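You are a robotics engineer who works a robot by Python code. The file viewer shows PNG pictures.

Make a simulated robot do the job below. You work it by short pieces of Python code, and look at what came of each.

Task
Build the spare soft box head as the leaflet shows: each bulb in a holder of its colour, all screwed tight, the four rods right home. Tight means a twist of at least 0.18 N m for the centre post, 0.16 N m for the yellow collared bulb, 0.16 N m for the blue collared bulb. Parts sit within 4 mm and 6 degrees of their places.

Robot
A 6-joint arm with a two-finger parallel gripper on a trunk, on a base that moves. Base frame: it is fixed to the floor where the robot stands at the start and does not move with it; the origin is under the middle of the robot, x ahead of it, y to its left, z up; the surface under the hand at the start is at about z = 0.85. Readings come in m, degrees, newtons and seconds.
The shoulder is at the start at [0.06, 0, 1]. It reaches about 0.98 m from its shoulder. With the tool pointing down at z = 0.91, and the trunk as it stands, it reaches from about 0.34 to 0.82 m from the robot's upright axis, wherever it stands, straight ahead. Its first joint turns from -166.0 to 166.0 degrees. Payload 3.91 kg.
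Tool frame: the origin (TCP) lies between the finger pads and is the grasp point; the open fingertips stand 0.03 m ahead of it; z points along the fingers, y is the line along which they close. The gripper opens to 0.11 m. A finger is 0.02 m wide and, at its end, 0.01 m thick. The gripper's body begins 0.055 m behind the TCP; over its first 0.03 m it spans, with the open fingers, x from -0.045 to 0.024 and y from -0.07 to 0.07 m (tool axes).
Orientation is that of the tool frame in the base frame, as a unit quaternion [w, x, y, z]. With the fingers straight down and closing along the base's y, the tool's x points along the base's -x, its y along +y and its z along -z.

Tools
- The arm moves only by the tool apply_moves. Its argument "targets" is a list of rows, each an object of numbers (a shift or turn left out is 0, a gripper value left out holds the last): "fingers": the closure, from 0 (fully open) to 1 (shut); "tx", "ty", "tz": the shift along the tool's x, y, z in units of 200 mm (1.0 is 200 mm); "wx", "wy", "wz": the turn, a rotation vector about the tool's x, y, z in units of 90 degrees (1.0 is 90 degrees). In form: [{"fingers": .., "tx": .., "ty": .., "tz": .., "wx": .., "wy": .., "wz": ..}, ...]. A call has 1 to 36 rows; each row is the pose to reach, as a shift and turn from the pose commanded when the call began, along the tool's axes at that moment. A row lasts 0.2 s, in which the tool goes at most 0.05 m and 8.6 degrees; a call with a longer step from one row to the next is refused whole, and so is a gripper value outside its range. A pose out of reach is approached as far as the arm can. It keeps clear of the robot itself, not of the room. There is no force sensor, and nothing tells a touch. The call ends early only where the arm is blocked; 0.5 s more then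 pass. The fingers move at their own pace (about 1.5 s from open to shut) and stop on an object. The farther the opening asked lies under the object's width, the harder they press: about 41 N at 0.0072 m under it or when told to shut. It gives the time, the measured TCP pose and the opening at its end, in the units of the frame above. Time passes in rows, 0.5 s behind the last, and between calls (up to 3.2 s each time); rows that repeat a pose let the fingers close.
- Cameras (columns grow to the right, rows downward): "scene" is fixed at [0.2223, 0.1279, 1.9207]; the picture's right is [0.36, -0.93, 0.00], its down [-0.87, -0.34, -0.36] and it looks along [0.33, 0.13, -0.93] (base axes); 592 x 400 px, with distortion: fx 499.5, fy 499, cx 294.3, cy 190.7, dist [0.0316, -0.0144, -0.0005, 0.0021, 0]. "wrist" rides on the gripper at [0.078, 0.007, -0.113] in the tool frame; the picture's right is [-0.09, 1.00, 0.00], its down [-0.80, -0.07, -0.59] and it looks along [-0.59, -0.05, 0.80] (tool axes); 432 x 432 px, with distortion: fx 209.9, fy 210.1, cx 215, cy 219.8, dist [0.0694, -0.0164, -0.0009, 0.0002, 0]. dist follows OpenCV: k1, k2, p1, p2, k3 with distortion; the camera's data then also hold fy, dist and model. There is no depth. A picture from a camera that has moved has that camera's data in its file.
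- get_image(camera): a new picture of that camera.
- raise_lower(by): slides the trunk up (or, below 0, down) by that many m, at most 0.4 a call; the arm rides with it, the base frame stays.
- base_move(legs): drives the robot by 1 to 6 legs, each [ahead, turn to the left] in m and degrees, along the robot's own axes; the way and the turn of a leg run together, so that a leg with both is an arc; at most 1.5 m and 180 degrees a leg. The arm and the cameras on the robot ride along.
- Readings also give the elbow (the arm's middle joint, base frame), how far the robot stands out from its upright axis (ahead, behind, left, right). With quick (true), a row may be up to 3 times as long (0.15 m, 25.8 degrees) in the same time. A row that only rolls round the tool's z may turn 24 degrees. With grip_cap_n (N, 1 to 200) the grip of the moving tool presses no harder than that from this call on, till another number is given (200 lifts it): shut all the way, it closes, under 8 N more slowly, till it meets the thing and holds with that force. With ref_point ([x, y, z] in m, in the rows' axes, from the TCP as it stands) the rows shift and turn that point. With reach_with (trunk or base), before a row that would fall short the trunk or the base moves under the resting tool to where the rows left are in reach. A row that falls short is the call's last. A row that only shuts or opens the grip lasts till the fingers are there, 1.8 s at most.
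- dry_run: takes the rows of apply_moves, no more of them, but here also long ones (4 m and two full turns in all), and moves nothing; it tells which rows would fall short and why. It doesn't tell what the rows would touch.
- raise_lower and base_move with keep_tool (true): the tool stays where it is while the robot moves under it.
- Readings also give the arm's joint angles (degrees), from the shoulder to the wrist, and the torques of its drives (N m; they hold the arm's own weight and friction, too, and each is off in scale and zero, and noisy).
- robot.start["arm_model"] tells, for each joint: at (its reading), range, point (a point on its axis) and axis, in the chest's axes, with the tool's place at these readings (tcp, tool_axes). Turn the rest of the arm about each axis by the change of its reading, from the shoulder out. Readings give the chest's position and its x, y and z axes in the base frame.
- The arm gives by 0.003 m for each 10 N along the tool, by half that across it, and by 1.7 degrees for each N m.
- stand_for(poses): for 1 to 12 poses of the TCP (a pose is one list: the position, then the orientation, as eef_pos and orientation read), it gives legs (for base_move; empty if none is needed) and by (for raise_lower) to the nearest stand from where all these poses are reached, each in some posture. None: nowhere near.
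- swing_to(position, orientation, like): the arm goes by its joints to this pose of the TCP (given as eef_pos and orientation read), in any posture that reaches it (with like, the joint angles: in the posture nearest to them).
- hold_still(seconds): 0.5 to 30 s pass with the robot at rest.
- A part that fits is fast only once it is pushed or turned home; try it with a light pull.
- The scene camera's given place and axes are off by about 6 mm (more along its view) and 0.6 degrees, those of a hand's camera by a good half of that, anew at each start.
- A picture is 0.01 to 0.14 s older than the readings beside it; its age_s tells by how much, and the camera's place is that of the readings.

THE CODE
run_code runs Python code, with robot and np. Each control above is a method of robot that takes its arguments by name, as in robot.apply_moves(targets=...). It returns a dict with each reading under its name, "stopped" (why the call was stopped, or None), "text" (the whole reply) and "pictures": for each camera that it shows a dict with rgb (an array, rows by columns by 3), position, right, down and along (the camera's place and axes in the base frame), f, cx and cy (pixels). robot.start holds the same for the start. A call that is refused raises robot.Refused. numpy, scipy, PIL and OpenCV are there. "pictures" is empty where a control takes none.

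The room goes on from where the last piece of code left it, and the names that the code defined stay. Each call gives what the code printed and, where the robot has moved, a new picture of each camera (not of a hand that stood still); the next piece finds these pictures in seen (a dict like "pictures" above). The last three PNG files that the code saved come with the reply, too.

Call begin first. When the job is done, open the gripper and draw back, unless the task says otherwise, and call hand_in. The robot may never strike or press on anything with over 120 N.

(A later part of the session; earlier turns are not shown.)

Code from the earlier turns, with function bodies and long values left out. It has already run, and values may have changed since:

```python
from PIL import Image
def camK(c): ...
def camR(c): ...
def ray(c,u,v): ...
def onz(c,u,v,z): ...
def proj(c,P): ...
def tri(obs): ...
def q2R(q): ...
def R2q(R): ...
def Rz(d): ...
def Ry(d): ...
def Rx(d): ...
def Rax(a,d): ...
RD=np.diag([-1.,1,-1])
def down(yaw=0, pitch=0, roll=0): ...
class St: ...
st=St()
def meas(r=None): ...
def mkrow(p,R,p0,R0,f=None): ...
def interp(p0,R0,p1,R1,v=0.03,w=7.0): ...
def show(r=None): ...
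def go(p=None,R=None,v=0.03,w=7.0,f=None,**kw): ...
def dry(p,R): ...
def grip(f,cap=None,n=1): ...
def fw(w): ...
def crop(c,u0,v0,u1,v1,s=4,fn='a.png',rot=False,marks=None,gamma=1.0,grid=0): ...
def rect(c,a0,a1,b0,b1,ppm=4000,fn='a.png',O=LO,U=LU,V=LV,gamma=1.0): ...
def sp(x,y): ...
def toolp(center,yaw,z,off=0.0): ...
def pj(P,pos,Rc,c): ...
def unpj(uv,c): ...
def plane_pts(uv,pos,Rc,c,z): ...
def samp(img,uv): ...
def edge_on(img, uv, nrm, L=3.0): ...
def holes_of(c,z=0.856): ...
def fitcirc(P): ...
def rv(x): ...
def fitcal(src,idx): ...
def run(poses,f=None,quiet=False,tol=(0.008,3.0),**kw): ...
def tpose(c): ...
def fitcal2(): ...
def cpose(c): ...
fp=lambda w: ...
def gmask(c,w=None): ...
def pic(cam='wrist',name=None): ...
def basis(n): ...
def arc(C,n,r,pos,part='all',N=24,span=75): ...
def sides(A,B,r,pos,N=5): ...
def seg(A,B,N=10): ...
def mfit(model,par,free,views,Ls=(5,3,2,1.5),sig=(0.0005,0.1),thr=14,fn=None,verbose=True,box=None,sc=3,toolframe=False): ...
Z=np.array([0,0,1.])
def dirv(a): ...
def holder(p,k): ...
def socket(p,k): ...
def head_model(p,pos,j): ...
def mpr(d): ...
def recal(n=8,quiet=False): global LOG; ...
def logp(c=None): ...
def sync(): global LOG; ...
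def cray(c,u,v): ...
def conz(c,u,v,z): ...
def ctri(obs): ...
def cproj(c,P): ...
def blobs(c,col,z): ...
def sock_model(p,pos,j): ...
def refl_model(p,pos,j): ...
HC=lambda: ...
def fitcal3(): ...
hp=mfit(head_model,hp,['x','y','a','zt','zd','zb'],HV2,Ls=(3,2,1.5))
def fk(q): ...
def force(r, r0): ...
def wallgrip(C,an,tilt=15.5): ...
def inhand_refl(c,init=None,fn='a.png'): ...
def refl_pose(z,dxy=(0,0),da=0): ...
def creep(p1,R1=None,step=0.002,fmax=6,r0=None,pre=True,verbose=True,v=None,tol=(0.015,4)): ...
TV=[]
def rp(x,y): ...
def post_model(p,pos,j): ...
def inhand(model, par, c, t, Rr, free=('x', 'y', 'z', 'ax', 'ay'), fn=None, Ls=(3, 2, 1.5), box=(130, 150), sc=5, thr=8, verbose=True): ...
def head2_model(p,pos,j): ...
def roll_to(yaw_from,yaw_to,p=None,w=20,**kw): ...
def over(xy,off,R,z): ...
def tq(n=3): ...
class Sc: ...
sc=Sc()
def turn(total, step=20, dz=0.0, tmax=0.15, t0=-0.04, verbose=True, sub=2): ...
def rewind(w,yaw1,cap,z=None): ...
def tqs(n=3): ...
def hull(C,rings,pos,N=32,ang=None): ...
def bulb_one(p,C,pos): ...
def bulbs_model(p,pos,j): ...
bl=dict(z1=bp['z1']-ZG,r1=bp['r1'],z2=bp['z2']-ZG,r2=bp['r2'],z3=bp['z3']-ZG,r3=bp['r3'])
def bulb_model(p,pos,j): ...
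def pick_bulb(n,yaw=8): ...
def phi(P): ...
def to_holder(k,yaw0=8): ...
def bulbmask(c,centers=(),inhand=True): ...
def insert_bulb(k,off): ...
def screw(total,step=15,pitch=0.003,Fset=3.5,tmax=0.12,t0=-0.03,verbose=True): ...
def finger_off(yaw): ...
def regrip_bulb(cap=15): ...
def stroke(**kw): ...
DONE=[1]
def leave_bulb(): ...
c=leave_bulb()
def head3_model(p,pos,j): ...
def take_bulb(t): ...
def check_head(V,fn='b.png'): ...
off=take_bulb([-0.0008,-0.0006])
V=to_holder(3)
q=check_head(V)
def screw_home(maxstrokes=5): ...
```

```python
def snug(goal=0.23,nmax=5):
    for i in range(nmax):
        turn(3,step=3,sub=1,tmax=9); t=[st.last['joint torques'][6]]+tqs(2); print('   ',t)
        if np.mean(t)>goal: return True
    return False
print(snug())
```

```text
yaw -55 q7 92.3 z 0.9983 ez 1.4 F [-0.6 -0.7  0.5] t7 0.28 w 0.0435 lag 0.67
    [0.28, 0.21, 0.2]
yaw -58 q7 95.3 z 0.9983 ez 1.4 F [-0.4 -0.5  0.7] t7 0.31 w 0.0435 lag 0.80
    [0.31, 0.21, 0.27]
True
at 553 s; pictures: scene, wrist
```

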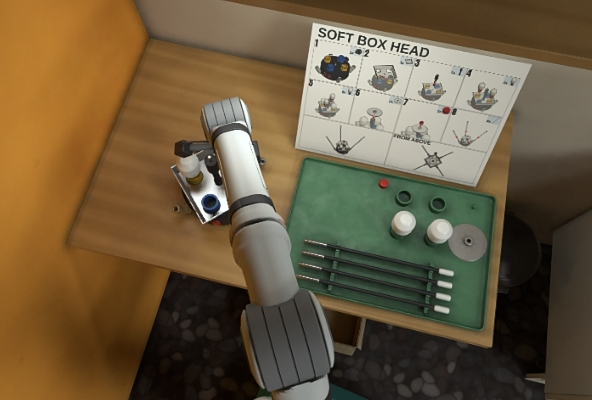

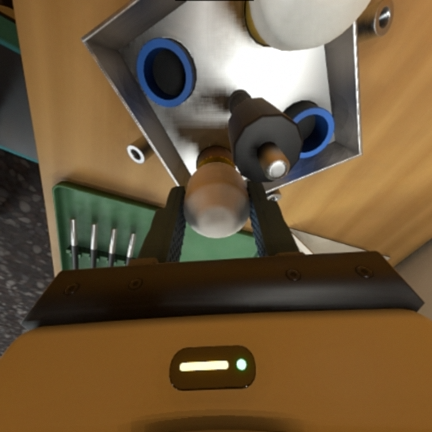

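```python
DONE.append(3); leave_bulb()
go([0.58,0.15,1.06],down(8),quiet=True)
t=pick_bulb('B1')
assert np.linalg.norm(t[:2])<0.003
off=take_bulb(t)
V=to_holder(0); q=check_head(V)
assert abs(q['x']-hp['x'])<0.002 and abs(q['y']-hp['y'])<0.002
hp.update(x=(q['x']*2+hp['x'])/3,y=(q['y']*2+hp['y'])/3,a=(q['a']*2+hp['a'])/3)
insert_bulb(0,[off[0],off[1],0])
```

```text
t 554.2 p [0.5405 0.3759 0.9971] err mm [0.3 0.6 0.2] rot [-0.04  0.16  0.19] w 0.0543 q [-38.0, 33.8, 0.0, 79.0, 0.0, 67.3, 95.7] tq [0.49, -23.83, -0.73, -7.17, -0.06, -0.21, 0.01] 
t 560.1 p [0.5867 0.0323 1.0106] err mm [-1.  -0.5  0.6] rot [0.23 0.02 0.15] w 0.0626 q [-3.3, 21.8, 0.0, 96.4, 0.2, 61.9, -4.8] tq [0.27, -18.95, -0.13, -6.78, -0.15, -0.18, -0.06] 
recal 4 [-0.  -0.8  0. ] [0.04 0.09 0.08]
t 562.2 p [0.5849 0.0329 0.9421] err mm [-2.8  0.1  0.1] rot [0.11 0.01 0.15] w 0.0626 q [-3.7, 26.1, 0.0, 101.3, 0.1, 52.6, -4.5] tq [0.47, -19.31, -0.34, -6.54, -0.03, -0.2, -0.04] 
{'x': (np.float64(-0.0015), np.float64(0.19)), 'y': (np.float64(-0.0011), np.float64(0.17))} n [32] rms 0.45
by pose [-0.0025 -0.0008  0.0006]
t 565.8 p [0.5882 0.0342 0.9412] err mm [-1.2  2.4 -0.8] rot [-0.02  0.23  0.02] w 0.0438 q [-3.6, 26.5, 0.0, 100.7, 0.1, 52.9, -4.6] tq [0.23, -20.53, -0.61, -6.85, -0.06, -0.11, -0.03] 
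[-0.4776  0.0358  0.276 ] 0.0438
{'x': (np.float64(0.001), np.float64(0.18)), 'y': (np.float64(0.0001), np.float64(0.23))} n [25] rms 0.48
recal 4 [-0.1  1.4 -0.7] [ 0.14 -0.19 -0.21]
{'x': (np.float64(0.5324), np.float64(0.39)), 'y': (np.float64(0.4299), np.float64(0.39)), 'a': (np.float64(8.34), np.float64(0.08))} n [114, 138, 92] rms 0.48
cmd [0.5857 0.4376 1.032 ] err [-0.9 -1.1  0.2] F [-0. -0. -0.] Fax 0.0 w 0.0438 t7 -0.06
cmd [0.5857 0.4376 1.03  ] err [ 1.  -0.9  1.1] F [-0.1  0.1  0.4] Fax 0.4 w 0.0438 t7 -0.11
cmd [0.5857 0.4376 1.028 ] err [-1.5 -1.   0.3] F [ 0.1  0.1 -0.2] Fax -0.2 w 0.0438 t7 0.02
cmd [0.5857 0.4376 1.026 ] err [ 0.9 -1.   1.2] F [0.  0.4 0.8] Fax 0.8 w 0.0438 t7 0.03
cmd [0.5857 0.4376 1.024 ] err [-0.6 -1.8 -0.2] F [0.1 0.3 0.1] Fax 0.1 w 0.0438 t7 -0.1
cmd [0.5857 0.4376 1.022 ] err [ 0.9 -1.1  0.7] F [-0.1 -0.1  0.4] Fax 0.4 w 0.0438 t7 -0.06
cmd [0.5857 0.4376 1.02  ] err [-0.2 -2.3  0.3] F [ 0.2  0.2 -0.4] Fax -0.4 w 0.0438 t7 -0.06
cmd [0.5857 0.4376 1.018 ] err [-0.7 -0.2  1.2] F [ 0.3  0.3 -0.7] Fax -0.7 w 0.0438 t7 0.03
cmd [0.5857 0.4376 1.016 ] err [ 0.8 -1.5  0.4] F [0.2 0.2 0.8] Fax 0.8 w 0.0438 t7 -0.04
cmd [0.5857 0.4376 1.014 ] err [ 1.6 -0.9 -0.2] F [ 0.3  0.4 -0.3] Fax -0.3 w 0.0438 t7 -0.04
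cmd [0.5857 0.4376 1.012 ] err [ 0.4 -0.5  0.8] F [-0.2  0.3 -0.2] Fax -0.2 w 0.0438 t7 -0.08
cmd [0.5857 0.4376 1.01  ] err [-0.2  0.5  1.5] F [ 0.2  0.6 -0.7] Fax -0.7 w 0.0438 t7 -0.08
cmd [0.5857 0.4376 1.008 ] err [ 0.9 -1.8  0.8] F [0.6 2.  1.2] Fax 1.2 w 0.0438 t7 0.0
cmd [0.5857 0.4376 1.006 ] err [ 0.9 -1.8  2.8] F [0.1 0.5 5. ] Fax 5.0 w 0.0438 t7 -0.02
False bottom z 0.9192999999999999
at 590 s; pictures: scene, wrist, c.png, b.png, a.png
```

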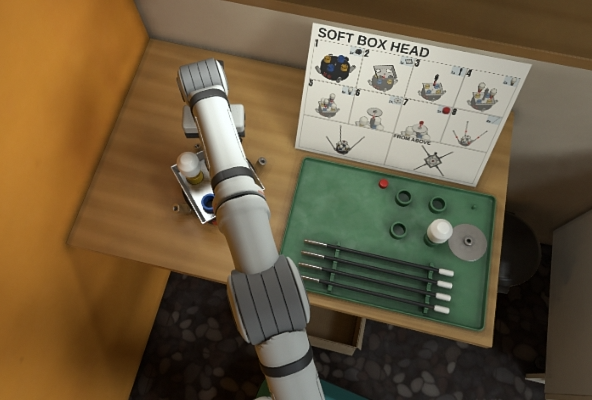

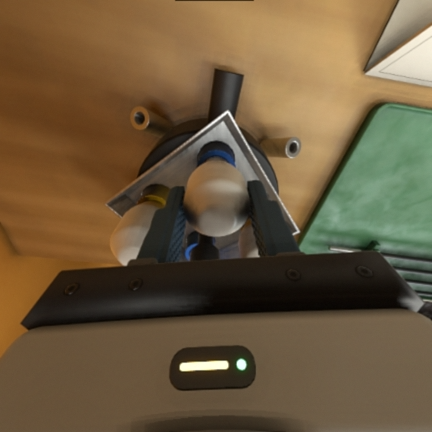

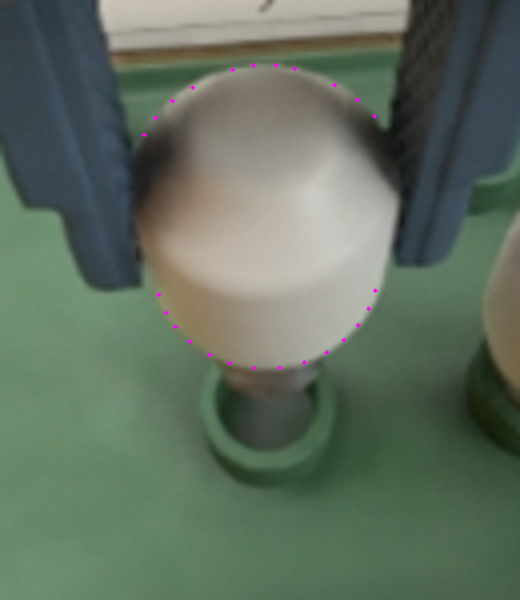

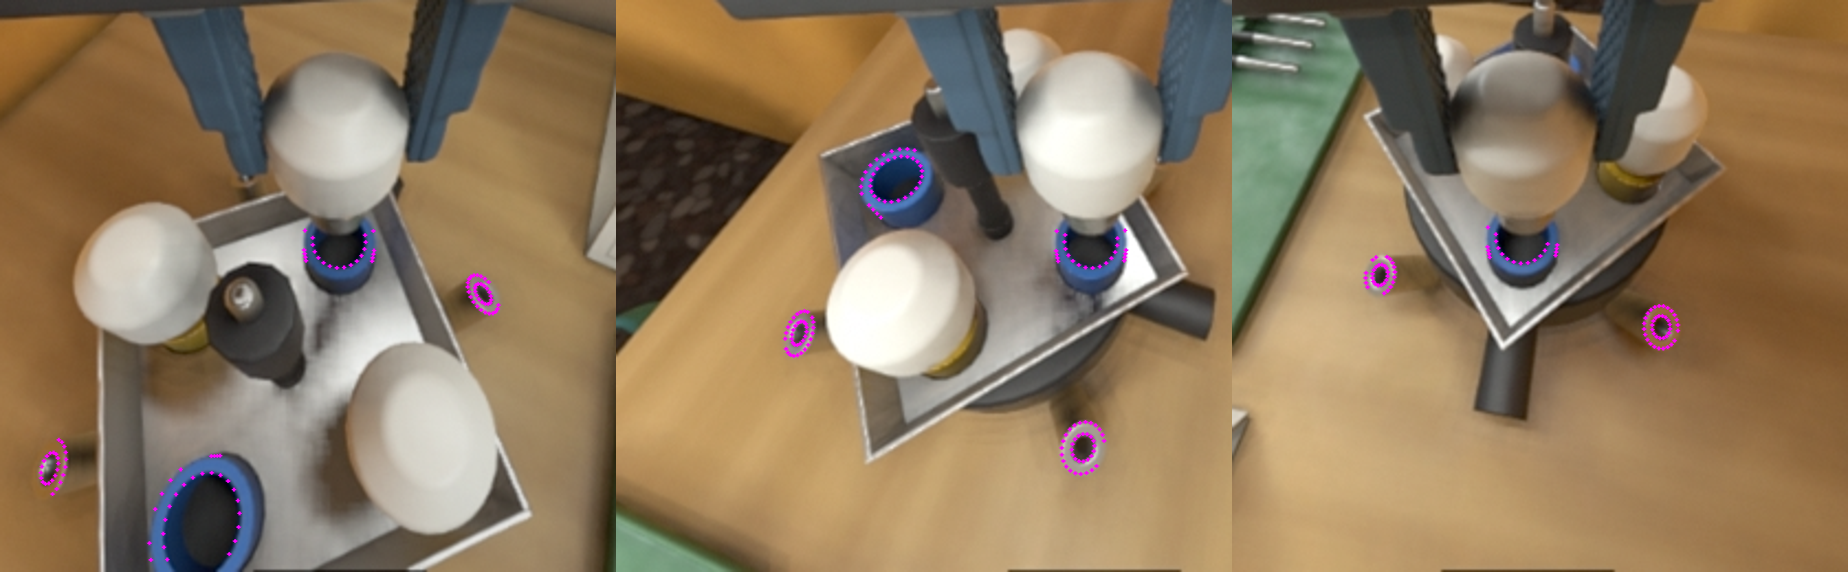

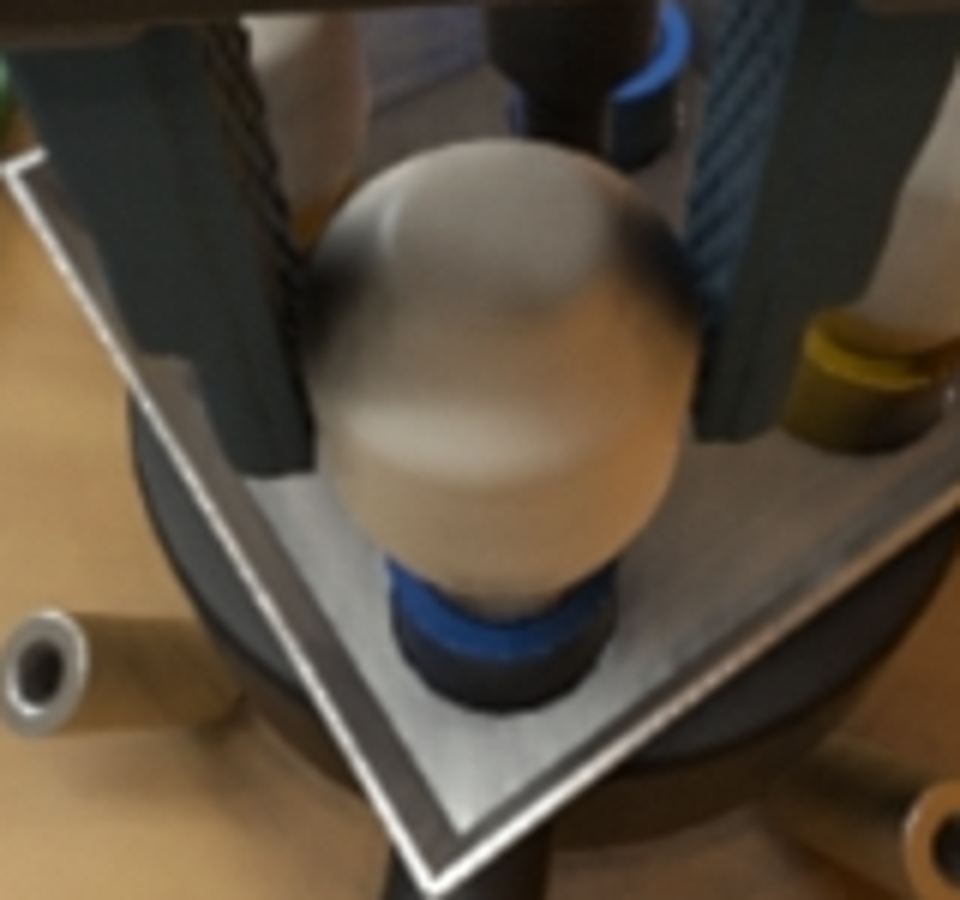

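```python
sc.axis+=np.array([0.0001,0.0003,0])
tot,t=screw_home()
if 1000<tot<1150 and np.mean(t)<0.23: print(snug())
```

```text
188 z5.9 F(1,-1,4.2) t0.02 | 173 z5.8 F(0,1,4.1) t0.02 | 158 z5.7 F(1,1,4.4) t0.00 | 143 z5.6 F(0,1,4.6) t0.04 | 129 z5.5 F(1,1,4.6) t0.02 | 114 z5.5 F(1,1,5.0) t-0.01 | 99 z5.5 F(1,0,3.7) t-0.01 | 84 z5.3 F(1,1,3.1) t0.00 | 69 z5.2 F(0,3,3.4) t0.04 | 55 z5.0 F(0,1,3.0) t-0.02 | 40 z4.8 F(0,1,3.1) t-0.02 | 25 z4.6 F(4,2,3.6) t-0.03 | 10 z4.5 F(3,2,3.4) t-0.06 | -5 z4.4 F(3,2,3.3) t-0.03 | -20 z4.2 F(3,2,5.2) t-0.04 | -34 z4.2 F(3,2,2.8) t0.03 | -49 z4.0 F(3,2,2.6) t0.00 | -64 z3.8 F(3,-0,3.0) t-0.01 | -79 z3.6 F(2,2,3.9) t0.01 | -94 z3.5 F(3,-0,4.6) t-0.02 | -108 z3.4 F(3,2,4.3) t0.03 | -123 z3.3 F(1,-1,4.2) t0.01 w 0.0438
total 326
regrip w 0.0436 F [ 2.   1.  -1.1] t7 base -0.035
189 z3.5 F(2,1,0.5) t0.04 | 174 z3.2 F(3,1,0.5) t-0.09 | 160 z2.9 F(2,-2,0.9) t-0.02 | 146 z2.6 F(0,-2,2.2) t-0.04 | 132 z2.4 F(-0,-0,2.4) t0.00 | 118 z2.3 F(0,-3,2.7) t0.01 | 104 z2.2 F(0,-3,1.8) t0.03 | 89 z2.0 F(-0,-0,1.3) t0.02 | 75 z1.7 F(-2,-4,2.8) t0.06 | 61 z1.6 F(-3,-4,2.7) t0.04 | 47 z1.5 F(-2,-3,4.0) t0.03 | 33 z1.5 F(-2,-4,5.3) t0.06 | 18 z1.6 F(-2,-4,3.4) t0.04 | 4 z1.5 F(-0,0,2.5) t-0.04 | -10 z1.4 F(0,0,3.1) t-0.03 | -24 z1.3 F(0,-0,2.8) t-0.03 | -38 z1.2 F(-0,-0,3.1) t-0.04 | -52 z1.1 F(0,-0,2.5) t0.00 | -67 z0.9 F(0,-0,3.3) t0.01 | -81 z0.9 F(0,-0,1.3) t0.03 | -95 z0.6 F(0,-0,2.5) t-0.07 | -109 z0.5 F(0,-0,3.0) t0.01 | -123 z0.4 F(2,1,3.2) t-0.02 w 0.0433
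total 652
regrip w 0.0438 F [-0.6 -0.6 -4.3] t7 base -0.03
195 z0.6 F(-0,-1,-3.4) t-0.07 | 187 z0.0 F(-1,-1,-1.4) t0.03 | 179 z-0.4 F(-1,-0,2.6) t-0.04 | 171 z-0.4 F(-0,-0,2.4) t-0.07 | 163 z-0.5 F(-0,-0,2.5) t0.02 | 155 z-0.6 F(0,-0,2.4) t0.01 | 147 z-0.7 F(0,0,2.2) t-0.06 | 139 z-0.8 F(-0,-0,1.6) t-0.03 | 131 z-0.9 F(-0,0,1.9) t-0.05 | 123 z-1.1 F(-0,0,0.4) t-0.02 | 115 z-1.3 F(0,0,2.1) t-0.02 | 107 z-1.4 F(0,-0,2.1) t-0.03 | 99 z-1.5 F(0,-0,2.0) t-0.05 | 91 z-1.7 F(3,2,1.9) t-0.06 | 83 z-1.8 F(0,0,2.5) t-0.02 | 76 z-1.9 F(2,1,3.8) t-0.13 | 68 z-1.8 F(0,-0,4.1) t-0.05 | 60 z-1.8 F(0,-0,1.9) t-0.10 | 52 z-1.9 F(0,-0,2.2) t-0.04 | 44 z-2.0 F(0,-0,2.3) t-0.07 | 36 z-2.1 F(-0,-1,2.7) t-0.09 | 28 z-2.2 F(0,-0,1.9) t-0.08 | 20 z-2.3 F(-0,-1,2.6) t-0.06 | 12 z-2.4 F(-0,-1,2.7) t-0.05 | 4 z-2.4 F(1,-2,2.9) t-0.03 | -4 z-2.5 F(3,-1,2.4) t-0.07 | -12 z-2.5 F(4,-1,2.3) t-0.07 | -20 z-2.6 F(0,-2,2.9) t-0.06 | -28 z-2.7 F(3,-2,2.7) t-0.05 | -36 z-2.7 F(0,-3,3.2) t-0.07 | -44 z-2.8 F(1,-3,1.5) t-0.03 | -52 z-2.9 F(0,-1,1.8) t-0.06 | -60 z-3.1 F(1,-3,2.6) t-0.09 | -68 z-3.1 F(-0,-1,3.0) t-0.05 | -76 z-3.2 F(0,-0,2.8) t0.01 | -83 z-3.2 F(1,-2,2.9) t-0.02 | -91 z-3.3 F(1,-2,2.6) t-0.06 | -99 z-3.3 F(0,-0,3.0) t-0.05 | -107 z-3.4 F(0,-2,2.8) t0.03 | -115 z-3.4 F(0,-0,2.7) t-0.09 | -123 z-3.5 F(-0,-0,2.8) t-0.06 w 0.0438
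total 978
regrip w 0.0437 F [-0.4 -3.3 -1.1] t7 base -0.055
195 z-3.4 F(-0,-1,3.1) t-0.05 | 187 z-3.4 F(-2,-1,2.4) t0.01 | 179 z-3.5 F(0,-2,3.1) t-0.06 | 171 z-3.5 F(-0,-0,3.2) t-0.06 | 163 z-3.5 F(-0,-1,2.8) t0.00 | 155 z-3.6 F(-0,-1,2.9) t-0.04 | 147 z-3.6 F(-0,-0,2.9) t-0.03 | 139 z-3.6 F(-0,-0,3.0) t-0.09 | 131 z-3.7 F(-0,-1,2.5) t-0.08 | 123 z-3.8 F(-0,-0,2.6) t0.07 | 115 z-3.8 F(0,-1,3.3) t0.17 w 0.0437
total 1065
[0.13, 0.14, 0.15]
yaw 112 q7 -73.3 z 0.9970 ez 0.8 F [-0.1 -0.3  3.4] t7 0.19 w 0.0437 lag 0.55
    [0.19, 0.2, 0.2]
yaw 109 q7 -70.5 z 0.9970 ez 0.8 F [-0.2 -0.5  3.1] t7 0.22 w 0.0437 lag 0.91
    [0.22, 0.17, 0.25]
yaw 106 q7 -67.3 z 0.9970 ez 0.8 F [-0.1 -0.4  3.4] t7 0.24 w 0.0437 lag 0.70
    [0.24, 0.22, 0.2]
yaw 103 q7 -64.3 z 0.9970 ez 0.8 F [-0.3 -0.3  1.2] t7 0.26 w 0.0437 lag 0.68
    [0.26, 0.16, 0.22]
yaw 100 q7 -61.4 z 0.9970 ez 0.8 F [-0.5 -0.7  1.2] t7 0.27 w 0.0437 lag 0.83
    [0.27, 0.22, 0.19]
False
at 684 s; pictures: scene, wrist
```

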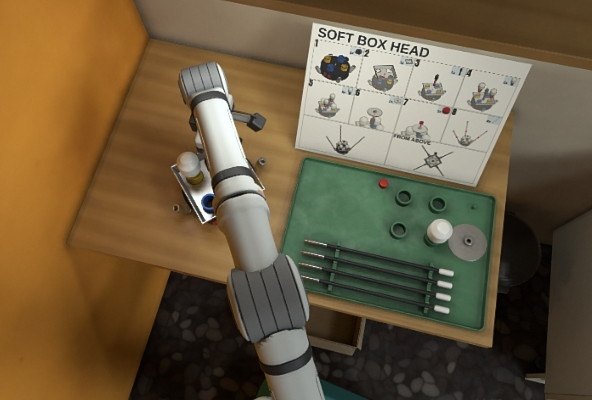

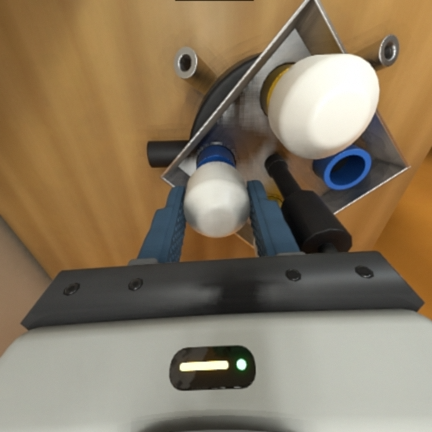

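```python
DONE.append(0); leave_bulb()
go([0.60,0.10,1.07],down(8),quiet=True)
t=pick_bulb('B2')
assert np.linalg.norm(t[:2])<0.003
off=take_bulb(t*0.8)
V=to_holder(2); q=check_head(V)
assert abs(q['x']-hp['x'])<0.002 and abs(q['y']-hp['y'])<0.002
hp.update(x=(q['x']*2+hp['x'])/3,y=(q['y']*2+hp['y'])/3,a=(q['a']*2+hp['a'])/3)
insert_bulb(2,[off[0],off[1],0])
```

```text
t 684.1 p [0.5863 0.4382 0.9976] err mm [-0.5  0.   1.4] rot [-0.09  0.07  0.26] w 0.0486 q [-39.7, 46.5, 0.0, 56.3, 0.1, 77.3, -61.0] tq [0.35, -27.59, -0.55, -7.57, -0.08, -0.14, -0.01] 
t 690.8 p [ 0.6008 -0.044   1.0103] err mm [ 1.9 -2.7  0.3] rot [0.11 0.12 0.26] w 0.0626 q [4.7, 23.9, 0.0, 93.2, 0.2, 63.1, -13.0] tq [0.59, -19.33, -1.01, -7.41, -0.2, -0.08, -0.01] 
recal 4 [ 2.2 -0.9  1.2] [0.01 0.13 0.24]
t 692.9 p [ 0.5982 -0.0404  0.9421] err mm [-0.7  0.9  0.1] rot [-0.01  0.11  0.15] w 0.0626 q [4.3, 27.7, 0.0, 98.7, 0.1, 53.7, -12.6] tq [0.42, -20.2, -0.77, -6.59, -0.11, -0.24, -0.01] 
{'x': (np.float64(-0.0004), np.float64(0.18)), 'y': (np.float64(-0.0008), np.float64(0.18))} n [32] rms 0.45
by pose [-0.0008 -0.0012  0.    ]
t 695.6 p [ 0.5988 -0.0415  0.9418] err mm [-0.5  0.3 -0.2] rot [-0.34 -0.02  0.26] w 0.0439 q [4.2, 27.8, 0.0, 98.5, -0.4, 53.7, -12.2] tq [0.21, -20.36, -0.42, -6.31, -0.08, -0.25, -0.04] 
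[-0.0192 -0.3146 -0.7283] 0.0439
{'x': (np.float64(0.0005), np.float64(0.17)), 'y': (np.float64(0.0005), np.float64(0.23))} n [24] rms 0.39
recal 4 [-0.2  0.6 -0.2] [-0.08  0.07 -0.04]
{'x': (np.float64(0.5324), np.float64(0.4)), 'y': (np.float64(0.4295), np.float64(0.4)), 'a': (np.float64(7.92), np.float64(0.09))} n [93, 70, 79] rms 0.44
cmd [0.4772 0.4221 1.032 ] err [ 1.1 -0.5  0.4] F [-0. -0. -0.] Fax 0.0 w 0.0439 t7 -0.03
cmd [0.4772 0.4221 1.03  ] err [ 0.9 -0.9 -0.8] F [-0.1 -0.  -0.5] Fax -0.5 w 0.0439 t7 -0.11
cmd [0.4772 0.4221 1.028 ] err [-1.2  0.1  0.8] F [-0.  -0.2  1.2] Fax 1.2 w 0.0439 t7 -0.12
cmd [0.4772 0.4221 1.026 ] err [-0.7 -0.6 -1. ] F [ 0.  -0.1  0.1] Fax 0.1 w 0.0439 t7 -0.03
cmd [0.4772 0.4221 1.024 ] err [-0.9 -0.6  0.8] F [ 0.1 -0.2 -0.2] Fax -0.2 w 0.0439 t7 -0.01
cmd [0.4772 0.4221 1.022 ] err [-0.   1.   0.3] F [-0.1 -0.1  0.2] Fax 0.2 w 0.0439 t7 -0.09
cmd [0.4772 0.4221 1.02  ] err [-0.  -0.1 -0.8] F [-0.1  0.1  0.2] Fax 0.2 w 0.0439 t7 -0.03
cmd [0.4772 0.4221 1.018 ] err [ 0.2 -0.3 -0.3] F [-0.1 -0.2 -0.7] Fax -0.7 w 0.0439 t7 -0.09
cmd [0.4772 0.4221 1.016 ] err [ 0.2 -0.5 -1.2] F [-0.   0.1 -0.1] Fax -0.1 w 0.0439 t7 -0.07
cmd [0.4772 0.4221 1.014 ] err [0.7 0.  0.1] F [ 0.  -0.1  0. ] Fax 0.0 w 0.0439 t7 -0.11
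cmd [0.4772 0.4221 1.012 ] err [ 0.4  0.  -0.6] F [-0.2  0.5 -0.8] Fax -0.8 w 0.0439 t7 -0.05
cmd [0.4772 0.4221 1.01  ] err [ 0.9  1.3 -0.6] F [ 0.1  0.5 -1.1] Fax -1.1 w 0.0439 t7 -0.04
cmd [0.4772 0.4221 1.008 ] err [0.8 1.2 1.4] F [2.1 1.2 4.9] Fax 4.9 w 0.0439 t7 0.02
False bottom z 0.9199
at 719 s; pictures: scene, wrist, c.png, b.png, a.png
```

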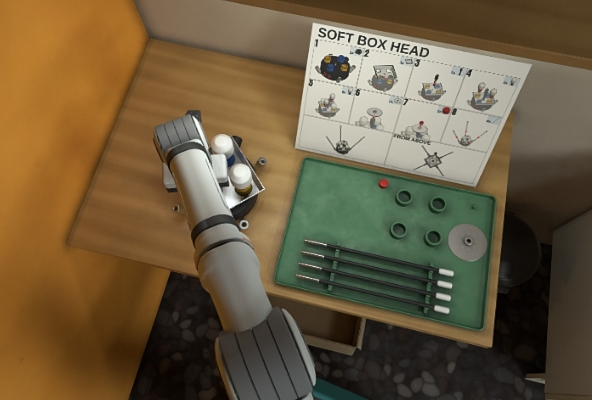

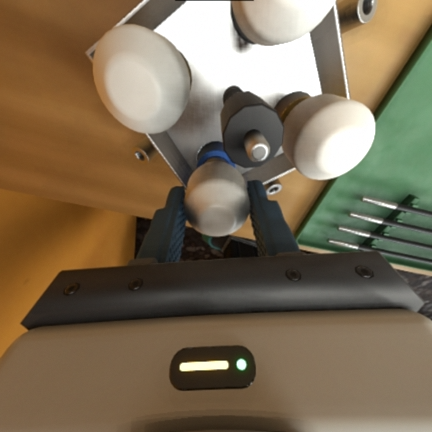

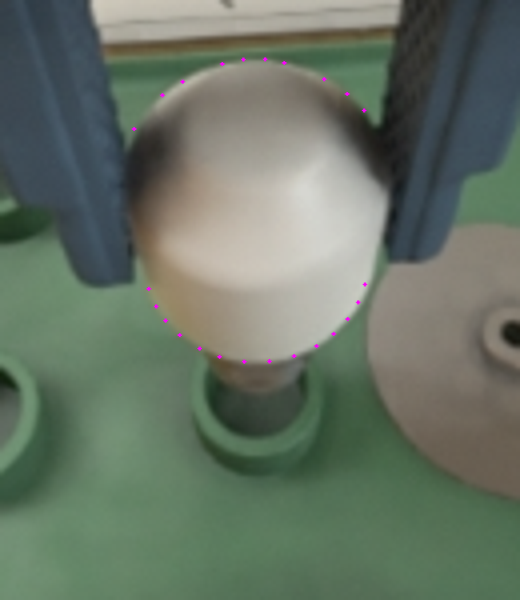

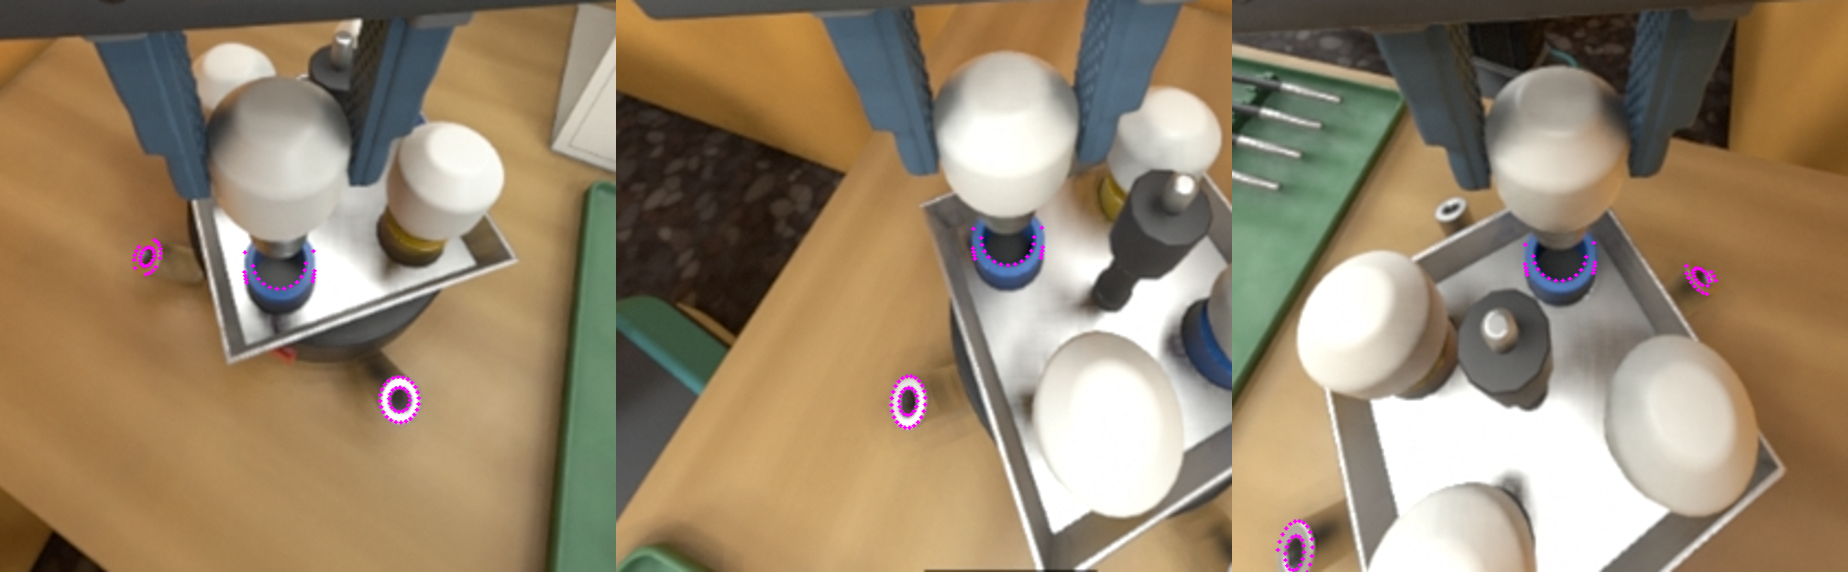

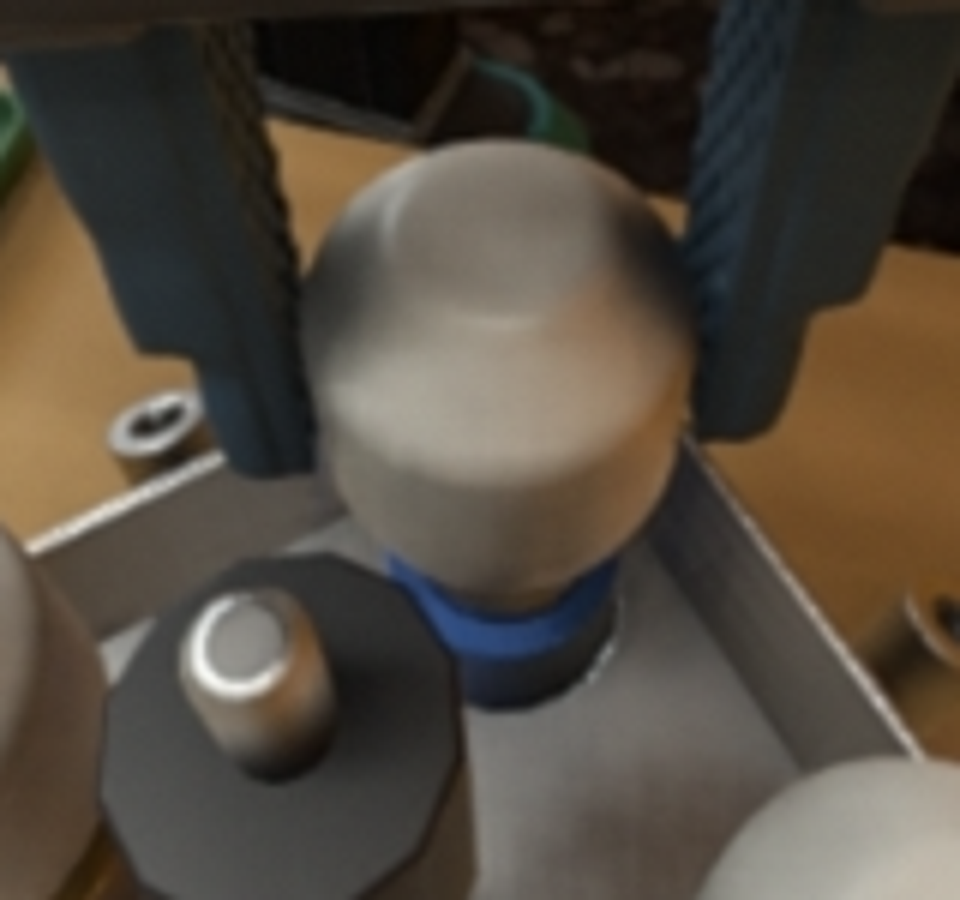

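```python
sc.axis+=np.array([0.0003,0.0002,0])
tot,t=screw_home()
if 1000<tot<1150 and np.mean(t)<0.23: print(snug(0.225))
```

```text
193 z7.9 F(2,1,4.3) t0.02 | 178 z7.8 F(1,1,4.6) t-0.02 | 163 z7.7 F(0,0,4.2) t-0.05 | 149 z7.6 F(0,-0,3.6) t-0.03 | 134 z7.5 F(-2,-1,4.2) t0.00 | 119 z7.4 F(-0,-0,3.8) t-0.05 | 104 z7.3 F(-1,2,4.0) t0.00 | 89 z7.2 F(0,-0,4.1) t-0.01 | 74 z7.1 F(-0,-0,4.8) t0.03 | 59 z7.0 F(-3,-1,2.4) t0.02 | 44 z6.8 F(0,-0,3.9) t0.00 | 29 z6.7 F(-2,1,3.3) t0.01 | 14 z6.5 F(-3,-2,3.9) t-0.01 | -1 z6.4 F(-3,1,3.8) t-0.04 | -16 z6.3 F(-4,1,2.3) t-0.03 | -31 z6.1 F(-1,2,3.1) t0.04 | -46 z5.9 F(-0,0,2.3) t0.02 w 0.0439
total 254
regrip w 0.044 F [-0.7 -0.2 -1.9] t7 base -0.02
194 z5.8 F(2,1,-2.2) t-0.12 | 180 z5.3 F(-0,-1,-2.0) t0.03 | 166 z4.8 F(2,-2,-0.6) t0.00 | 152 z4.5 F(3,-2,-0.2) t0.01 | 138 z4.1 F(-0,-3,1.5) t0.04 | 124 z3.9 F(0,-3,1.6) t0.01 | 109 z3.7 F(-0,-3,1.4) t-0.01 | 95 z3.4 F(-0,-3,1.8) t0.02 | 81 z3.2 F(-2,-4,2.1) t0.01 | 67 z3.1 F(-2,-4,2.1) t-0.01 | 53 z2.9 F(-2,-4,2.4) t-0.12 | 39 z2.8 F(-3,-2,1.7) t0.02 | 25 z2.6 F(-3,-2,2.4) t0.06 | 11 z2.4 F(-3,-2,1.4) t0.00 | -3 z2.2 F(-3,0,2.4) t0.01 | -18 z2.1 F(-4,0,1.7) t0.03 | -32 z1.9 F(-3,0,2.0) t0.03 | -46 z1.7 F(-3,-2,1.1) t-0.02 w 0.044
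total 508
regrip w 0.0438 F [-0.6 -0.  -2. ] t7 base -0.055
200 z1.7 F(-1,-0,1.2) t-0.05 | 192 z1.5 F(-1,-0,3.0) t-0.09 | 184 z1.5 F(3,1,0.7) t-0.05 | 177 z1.3 F(3,1,1.4) t-0.08 | 169 z1.1 F(2,1,3.3) t0.04 | 161 z1.1 F(1,-2,3.2) t0.04 | 153 z1.1 F(1,-2,3.0) t-0.01 | 145 z1.0 F(0,-3,1.6) t0.01 | 137 z0.9 F(1,-2,0.5) t-0.09 | 129 z0.6 F(1,-3,1.6) t-0.07 | 121 z0.5 F(1,-2,1.1) t-0.04 | 113 z0.3 F(0,-3,1.5) t-0.05 | 105 z0.1 F(1,-2,1.2) t-0.05 | 97 z-0.1 F(-2,-4,3.6) t-0.05 | 89 z-0.0 F(-2,-3,3.5) t-0.04 | 81 z-0.0 F(-2,-4,2.8) t-0.06 | 73 z-0.1 F(-2,-4,2.6) t-0.07 | 65 z-0.2 F(-2,-4,2.8) t-0.11 | 57 z-0.2 F(-3,-2,3.5) t-0.07 | 50 z-0.2 F(-2,-1,2.0) t-0.07 | 42 z-0.3 F(-2,-1,3.7) t-0.01 | 34 z-0.3 F(-3,-2,3.5) t-0.03 | 26 z-0.3 F(-2,-1,3.3) t-0.06 | 18 z-0.3 F(-3,-1,0.9) t-0.08 | 10 z-0.5 F(-3,-1,1.6) t-0.03 | 2 z-0.7 F(-3,-1,3.0) t-0.02 | -6 z-0.7 F(-3,-1,3.9) t0.01 | -14 z-0.7 F(-3,-2,3.8) t-0.09 | -22 z-0.6 F(-3,-1,2.7) t-0.06 | -30 z-0.7 F(-3,1,3.7) t-0.05 | -38 z-0.7 F(-4,0,3.6) t0.04 | -46 z-0.7 F(-4,1,3.2) t-0.09 w 0.0438
total 762
regrip w 0.0438 F [2.2 0.7 0.4] t7 base -0.085
200 z-0.5 F(1,-3,3.8) t-0.05 | 192 z-0.5 F(3,1,-0.1) t-0.07 | 184 z-0.7 F(0,-1,2.7) t-0.10 | 177 z-0.8 F(2,0,3.1) t-0.10 | 169 z-0.8 F(0,-0,3.3) t-0.06 | 161 z-0.8 F(1,-3,3.0) t-0.09 | 153 z-0.9 F(1,-3,1.7) t-0.04 | 145 z-1.0 F(1,-2,1.2) t-0.09 | 137 z-1.2 F(1,-3,1.2) t-0.05 | 129 z-1.4 F(0,-3,2.0) t-0.07 | 121 z-1.5 F(1,-3,1.9) t-0.07 | 113 z-1.6 F(1,-4,0.9) t-0.03 | 105 z-1.8 F(-1,-4,-0.0) t-0.11 | 97 z-2.1 F(-0,-1,2.8) t-0.04 | 89 z-2.2 F(-3,-2,3.7) t-0.04 | 81 z-2.2 F(-3,-2,1.8) t-0.01 | 73 z-2.3 F(-3,-2,1.3) t-0.06 | 65 z-2.5 F(-4,-2,1.3) t-0.11 | 57 z-2.6 F(-3,-1,2.2) t-0.07 | 50 z-2.7 F(-3,-2,2.9) t-0.09 | 42 z-2.8 F(-3,-2,3.0) t-0.04 | 34 z-2.8 F(-3,-2,0.6) t0.00 | 26 z-3.0 F(-4,-1,3.4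) t-0.11 | 18 z-3.1 F(-3,-2,3.1) t0.04 | 10 z-3.1 F(-3,-2,3.2) t-0.08 | 2 z-3.1 F(-6,-3,3.0) t-0.05 | -6 z-3.1 F(-3,-2,2.8) t-0.02 | -14 z-3.2 F(-4,0,3.2) t-0.14 | -22 z-3.2 F(-4,0,3.5) t-0.02 | -30 z-3.2 F(-4,1,3.4) t0.00 | -38 z-3.2 F(-4,0,1.3) t-0.07 | -46 z-3.4 F(-1,2,2.9) t-0.02 w 0.0438
total 1016
regrip w 0.0441 F [-0.6 -0.5  0.1] t7 base -0.065
200 z-3.2 F(-0,1,2.4) t-0.04 | 192 z-3.3 F(-1,0,2.8) t-0.03 | 184 z-3.4 F(-1,-0,0.8) t-0.04 | 177 z-3.6 F(-0,-0,3.2) t-0.02 | 169 z-3.6 F(-0,0,2.1) t0.01 | 161 z-3.7 F(-0,-0,2.6) t0.09 | 153 z-3.8 F(-0,-0,2.6) t0.17 w 0.0441
total 1072
[0.19, 0.15, 0.15]
yaw 150 q7 -104.9 z 0.9969 ez 0.7 F [-0.2 -0.3  3. ] t7 0.29 w 0.0441 lag 0.64
    [0.29, 0.22, 0.21]
True
at 817 s; pictures: scene, wrist
```

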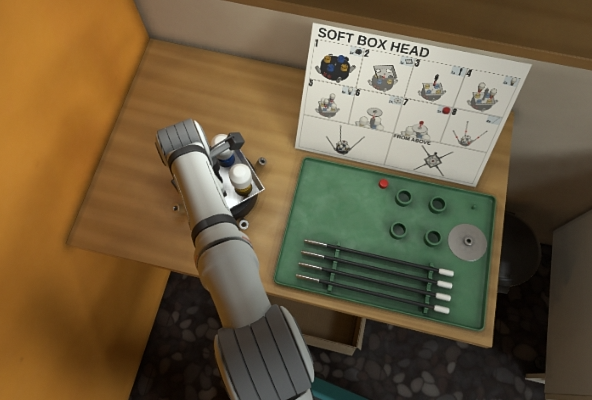

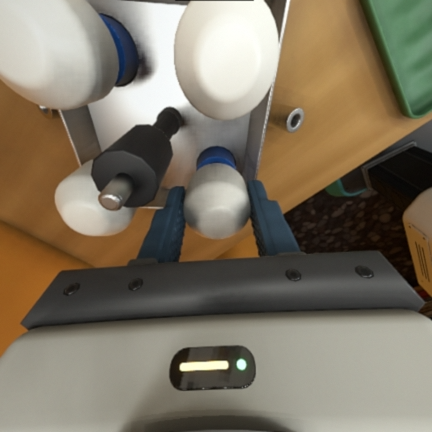

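```python
snug(0.2,1)
DONE.append(2); leave_bulb()
go([0.50,0.30,1.10],down(60),quiet=True)
go([0.60,0.0,1.0],down(8),quiet=True,f=fw(0.07))
DV=[]
for p,yaw,pit in [([0.622,-0.10,0.94],-70,15),([0.615,-0.115,0.94],8,15),([0.622,-0.125,0.94],80,10)]:
    go(p,down(yaw,pit),quiet=True); c=pic(); logp(c); DV.append(c)
recal(3)
def disc_model(p,pos,j):
    C=np.array([p['x'],p['y'],0])
    return [arc(C+Z*p['z1'],Z,p['R'],pos,'all',48),arc(C+Z*p['z2'],Z,p['rh'],pos,'far',20,80),arc(C+Z*p['z2'],Z,p['ri'],pos,'all',14),arc(C+Z*p['z1'],Z,p['rh'],pos,'near',20,70)]
dp=dict(x=0.622,y=-0.1153,z1=0.855,z2=0.863,R=0.044,rh=0.009,ri=0.0045)
dp=mfit(disc_model,dp,['x','y','R','z1'],DV,Ls=(6,4),thr=10)
dp=mfit(disc_model,dp,list(dp),DV+TV[1:],Ls=(3,2,1.5),thr=10,fn='a.png',box=(150,150),sc=4)
Image.fromarray(np.hstack([crop(c,*(lambda u,v:(int(u)-35,int(v)-35,int(u)+35,int(v)+35))(*cproj(c,[dp['x'],dp['y'],0.86])[0]),8,None,True) for c in DV])).save('b.png')
```

```text
yaw 147 q7 -101.8 z 0.9969 ez 0.7 F [ 0.1 -0.  -0.1] t7 0.29 w 0.0441 lag 0.53
    [0.29, 0.2, 0.17]
t 818.9 p [0.478  0.4216 0.9967] err mm [-0.2 -0.5  0.5] rot [0.   0.   0.05] w 0.0539 q [-45.3, 31.7, 0.0, 82.8, -0.1, 65.6, -101.4] tq [0.36, -22.38, -0.44, -7.21, -0.06, -0.25, -0.03] 
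recal 3 [-0.5 -0.6  0.4] [ 0.03 -0.02 -0.15]
{'x': (np.float64(0.622), np.float64(0.39)), 'y': (np.float64(-0.1151), np.float64(0.36)), 'R': (np.float64(0.0419), np.float64(0.11)), 'z1': (np.float64(0.8548), np.float64(0.35))} n [72, 73, 69] rms 0.56
{'x': (np.float64(0.6217), np.float64(0.33)), 'y': (np.float64(-0.1152), np.float64(0.3)), 'z1': (np.float64(0.8556), np.float64(0.68)), 'z2': (np.float64(0.8644), np.float64(0.67)), 'R': (np.float64(0.0416), np.float64(0.12)), 'rh': (np.float64(0.0084), np.float64(0.13)), 'ri': (np.float64(0.0039), np.float64(0.09))} n [77, 78, 72, 80, 82] rms 0.39
at 835 s; pictures: scene, wrist, a.png, b.png
```

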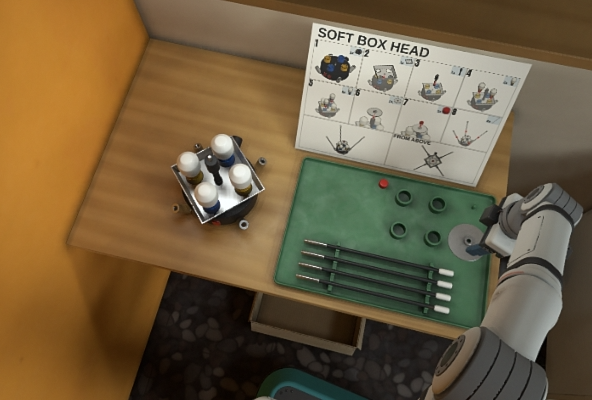

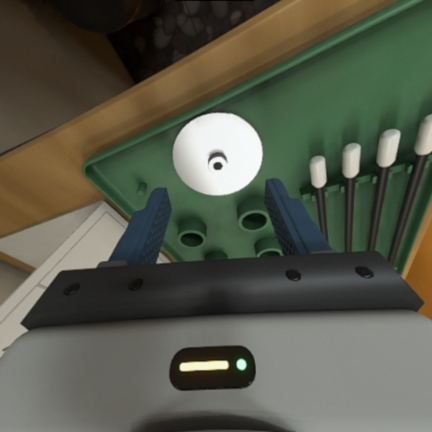

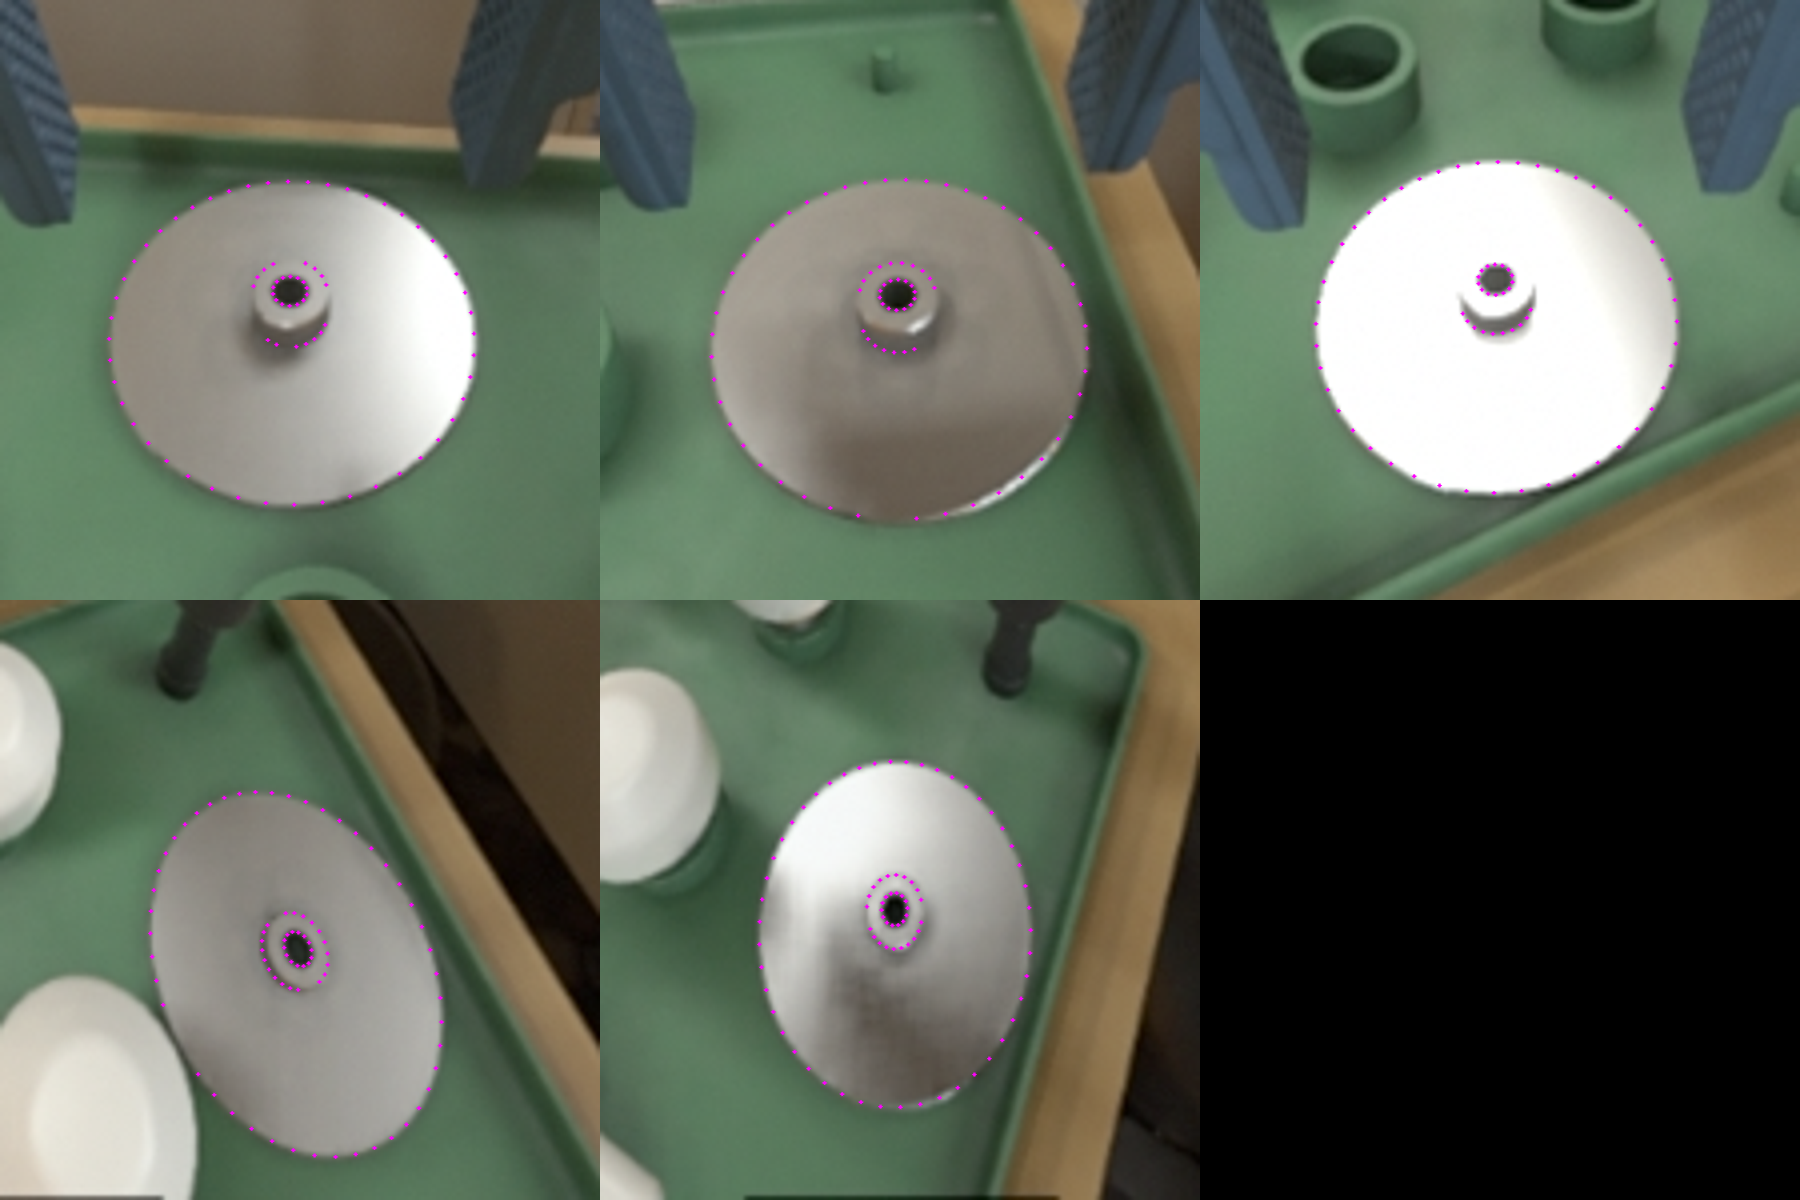

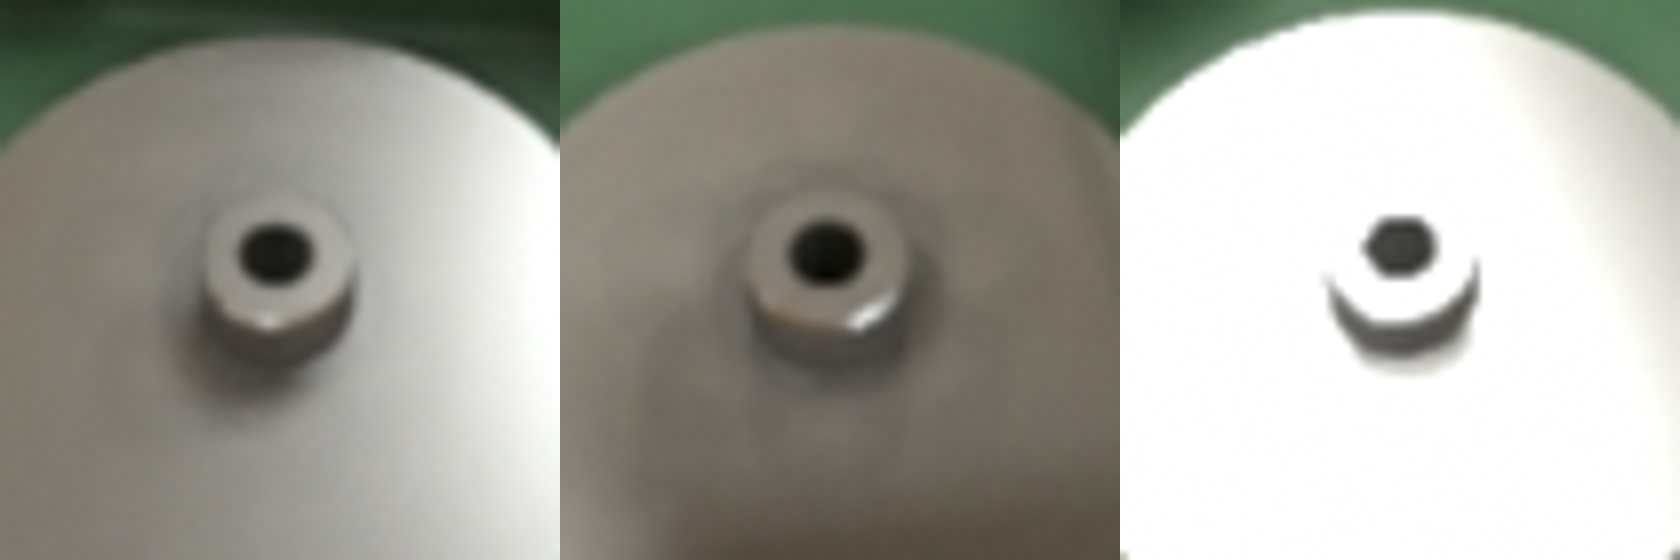

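```python
CV=[]
go([0.64,0.03,0.97],down(60,10),quiet=True)
for p,yaw,pit in [([0.678,0.085,0.925],80,15),([0.672,0.096,0.925],8,15),([0.675,0.11,0.925],-70,15)]:
    go(p,down(yaw,pit),quiet=True); c=pic(); logp(c); CV.append(c)
recal(3)
def cap_model(p,pos,j):
    C=np.array([p['x'],p['y'],0]); return [hull(C,[(p['z0'],p['r0']),(p['z1'],p['r1'])],pos,28)]
cp=dict(x=0.6812,y=0.0974,z0=0.853,z1=0.865,r0=0.01,r1=0.01)
cp=mfit(cap_model,cp,['x','y','z1','r0','r1'],CV,Ls=(4,3,2,1.5),fn='b.png',box=(60,60),sc=9)
go([0.62,0.15,1.10],down(-40),quiet=True); go(HC()+Z*1.10,down(-60),quiet=True,f=fw(0.05))
PV=[]; y=-60
for yaw in [-50,40,130,200]:
    roll_to(y,yaw,p=HC()+Z*1.082,quiet=True); y=yaw; c=pic(); logp(c); PV.append(c)
recal(4)
def pin_model(p,pos,j):
    C=np.array([p['x'],p['y'],0])
    return [arc(C+Z*p['z3'],Z,p['rg'],pos,'far',24,80),sides(C+Z*(p['z3']-.025),C+Z*(p['z3']-.003),p['rg'],pos,6),arc(C+Z*p['z4'],Z,p['rp']-0.0005,pos,'far',12,60),sides(C+Z*(p['z3']+.002),C+Z*(p['z4']-.002),p['rp'],pos,5),arc(C+Z*p['z3'],Z,p['rp'],pos,'near',12,60)]
pn=dict(x=hp['x'],y=hp['y'],z3=1.027,z4=1.0425,rg=0.0123,rp=0.004)
pn=mfit(pin_model,pn,list(pn),PV,Ls=(3,2,1.5),thr=10,fn='a.png',box=(70,80),sc=7)
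```

```text
recal 3 [-1.3  0.6  0.1] [-0.25 -0.09  0.06]
{'x': (np.float64(0.6814), np.float64(0.41)), 'y': (np.float64(0.0966), np.float64(0.41)), 'z1': (np.float64(0.8659), np.float64(0.6)), 'r0': (np.float64(0.0095), np.float64(0.21)), 'r1': (np.float64(0.0093), np.float64(0.25))} n [28, 28, 28] rms 0.33
Traceback (most recent call last):
  File "code69", line 14, in <module>
    roll_to(y,yaw,p=HC()+Z*1.082,quiet=True); y=yaw; c=pic(); logp(c); PV.append(c)
    ~~~~~~~^^^^^^^^^^^^^^^^^^^^^^^^^^^^^^^^^
  File "code38", line 11, in roll_to
    return run([(p0+(p-p0)*i/n,Rz((yaw_to-yaw_from)*i/n)@R0) for i in range(1,n+1)],**kw)
  File "code16", line 9, in run
    r=robot.apply_moves(targets=rows,**kw); st.last=r
Refused: row 1 steps farther than a row can; nothing moved
at 847 s; pictures: scene, wrist, b.png
```

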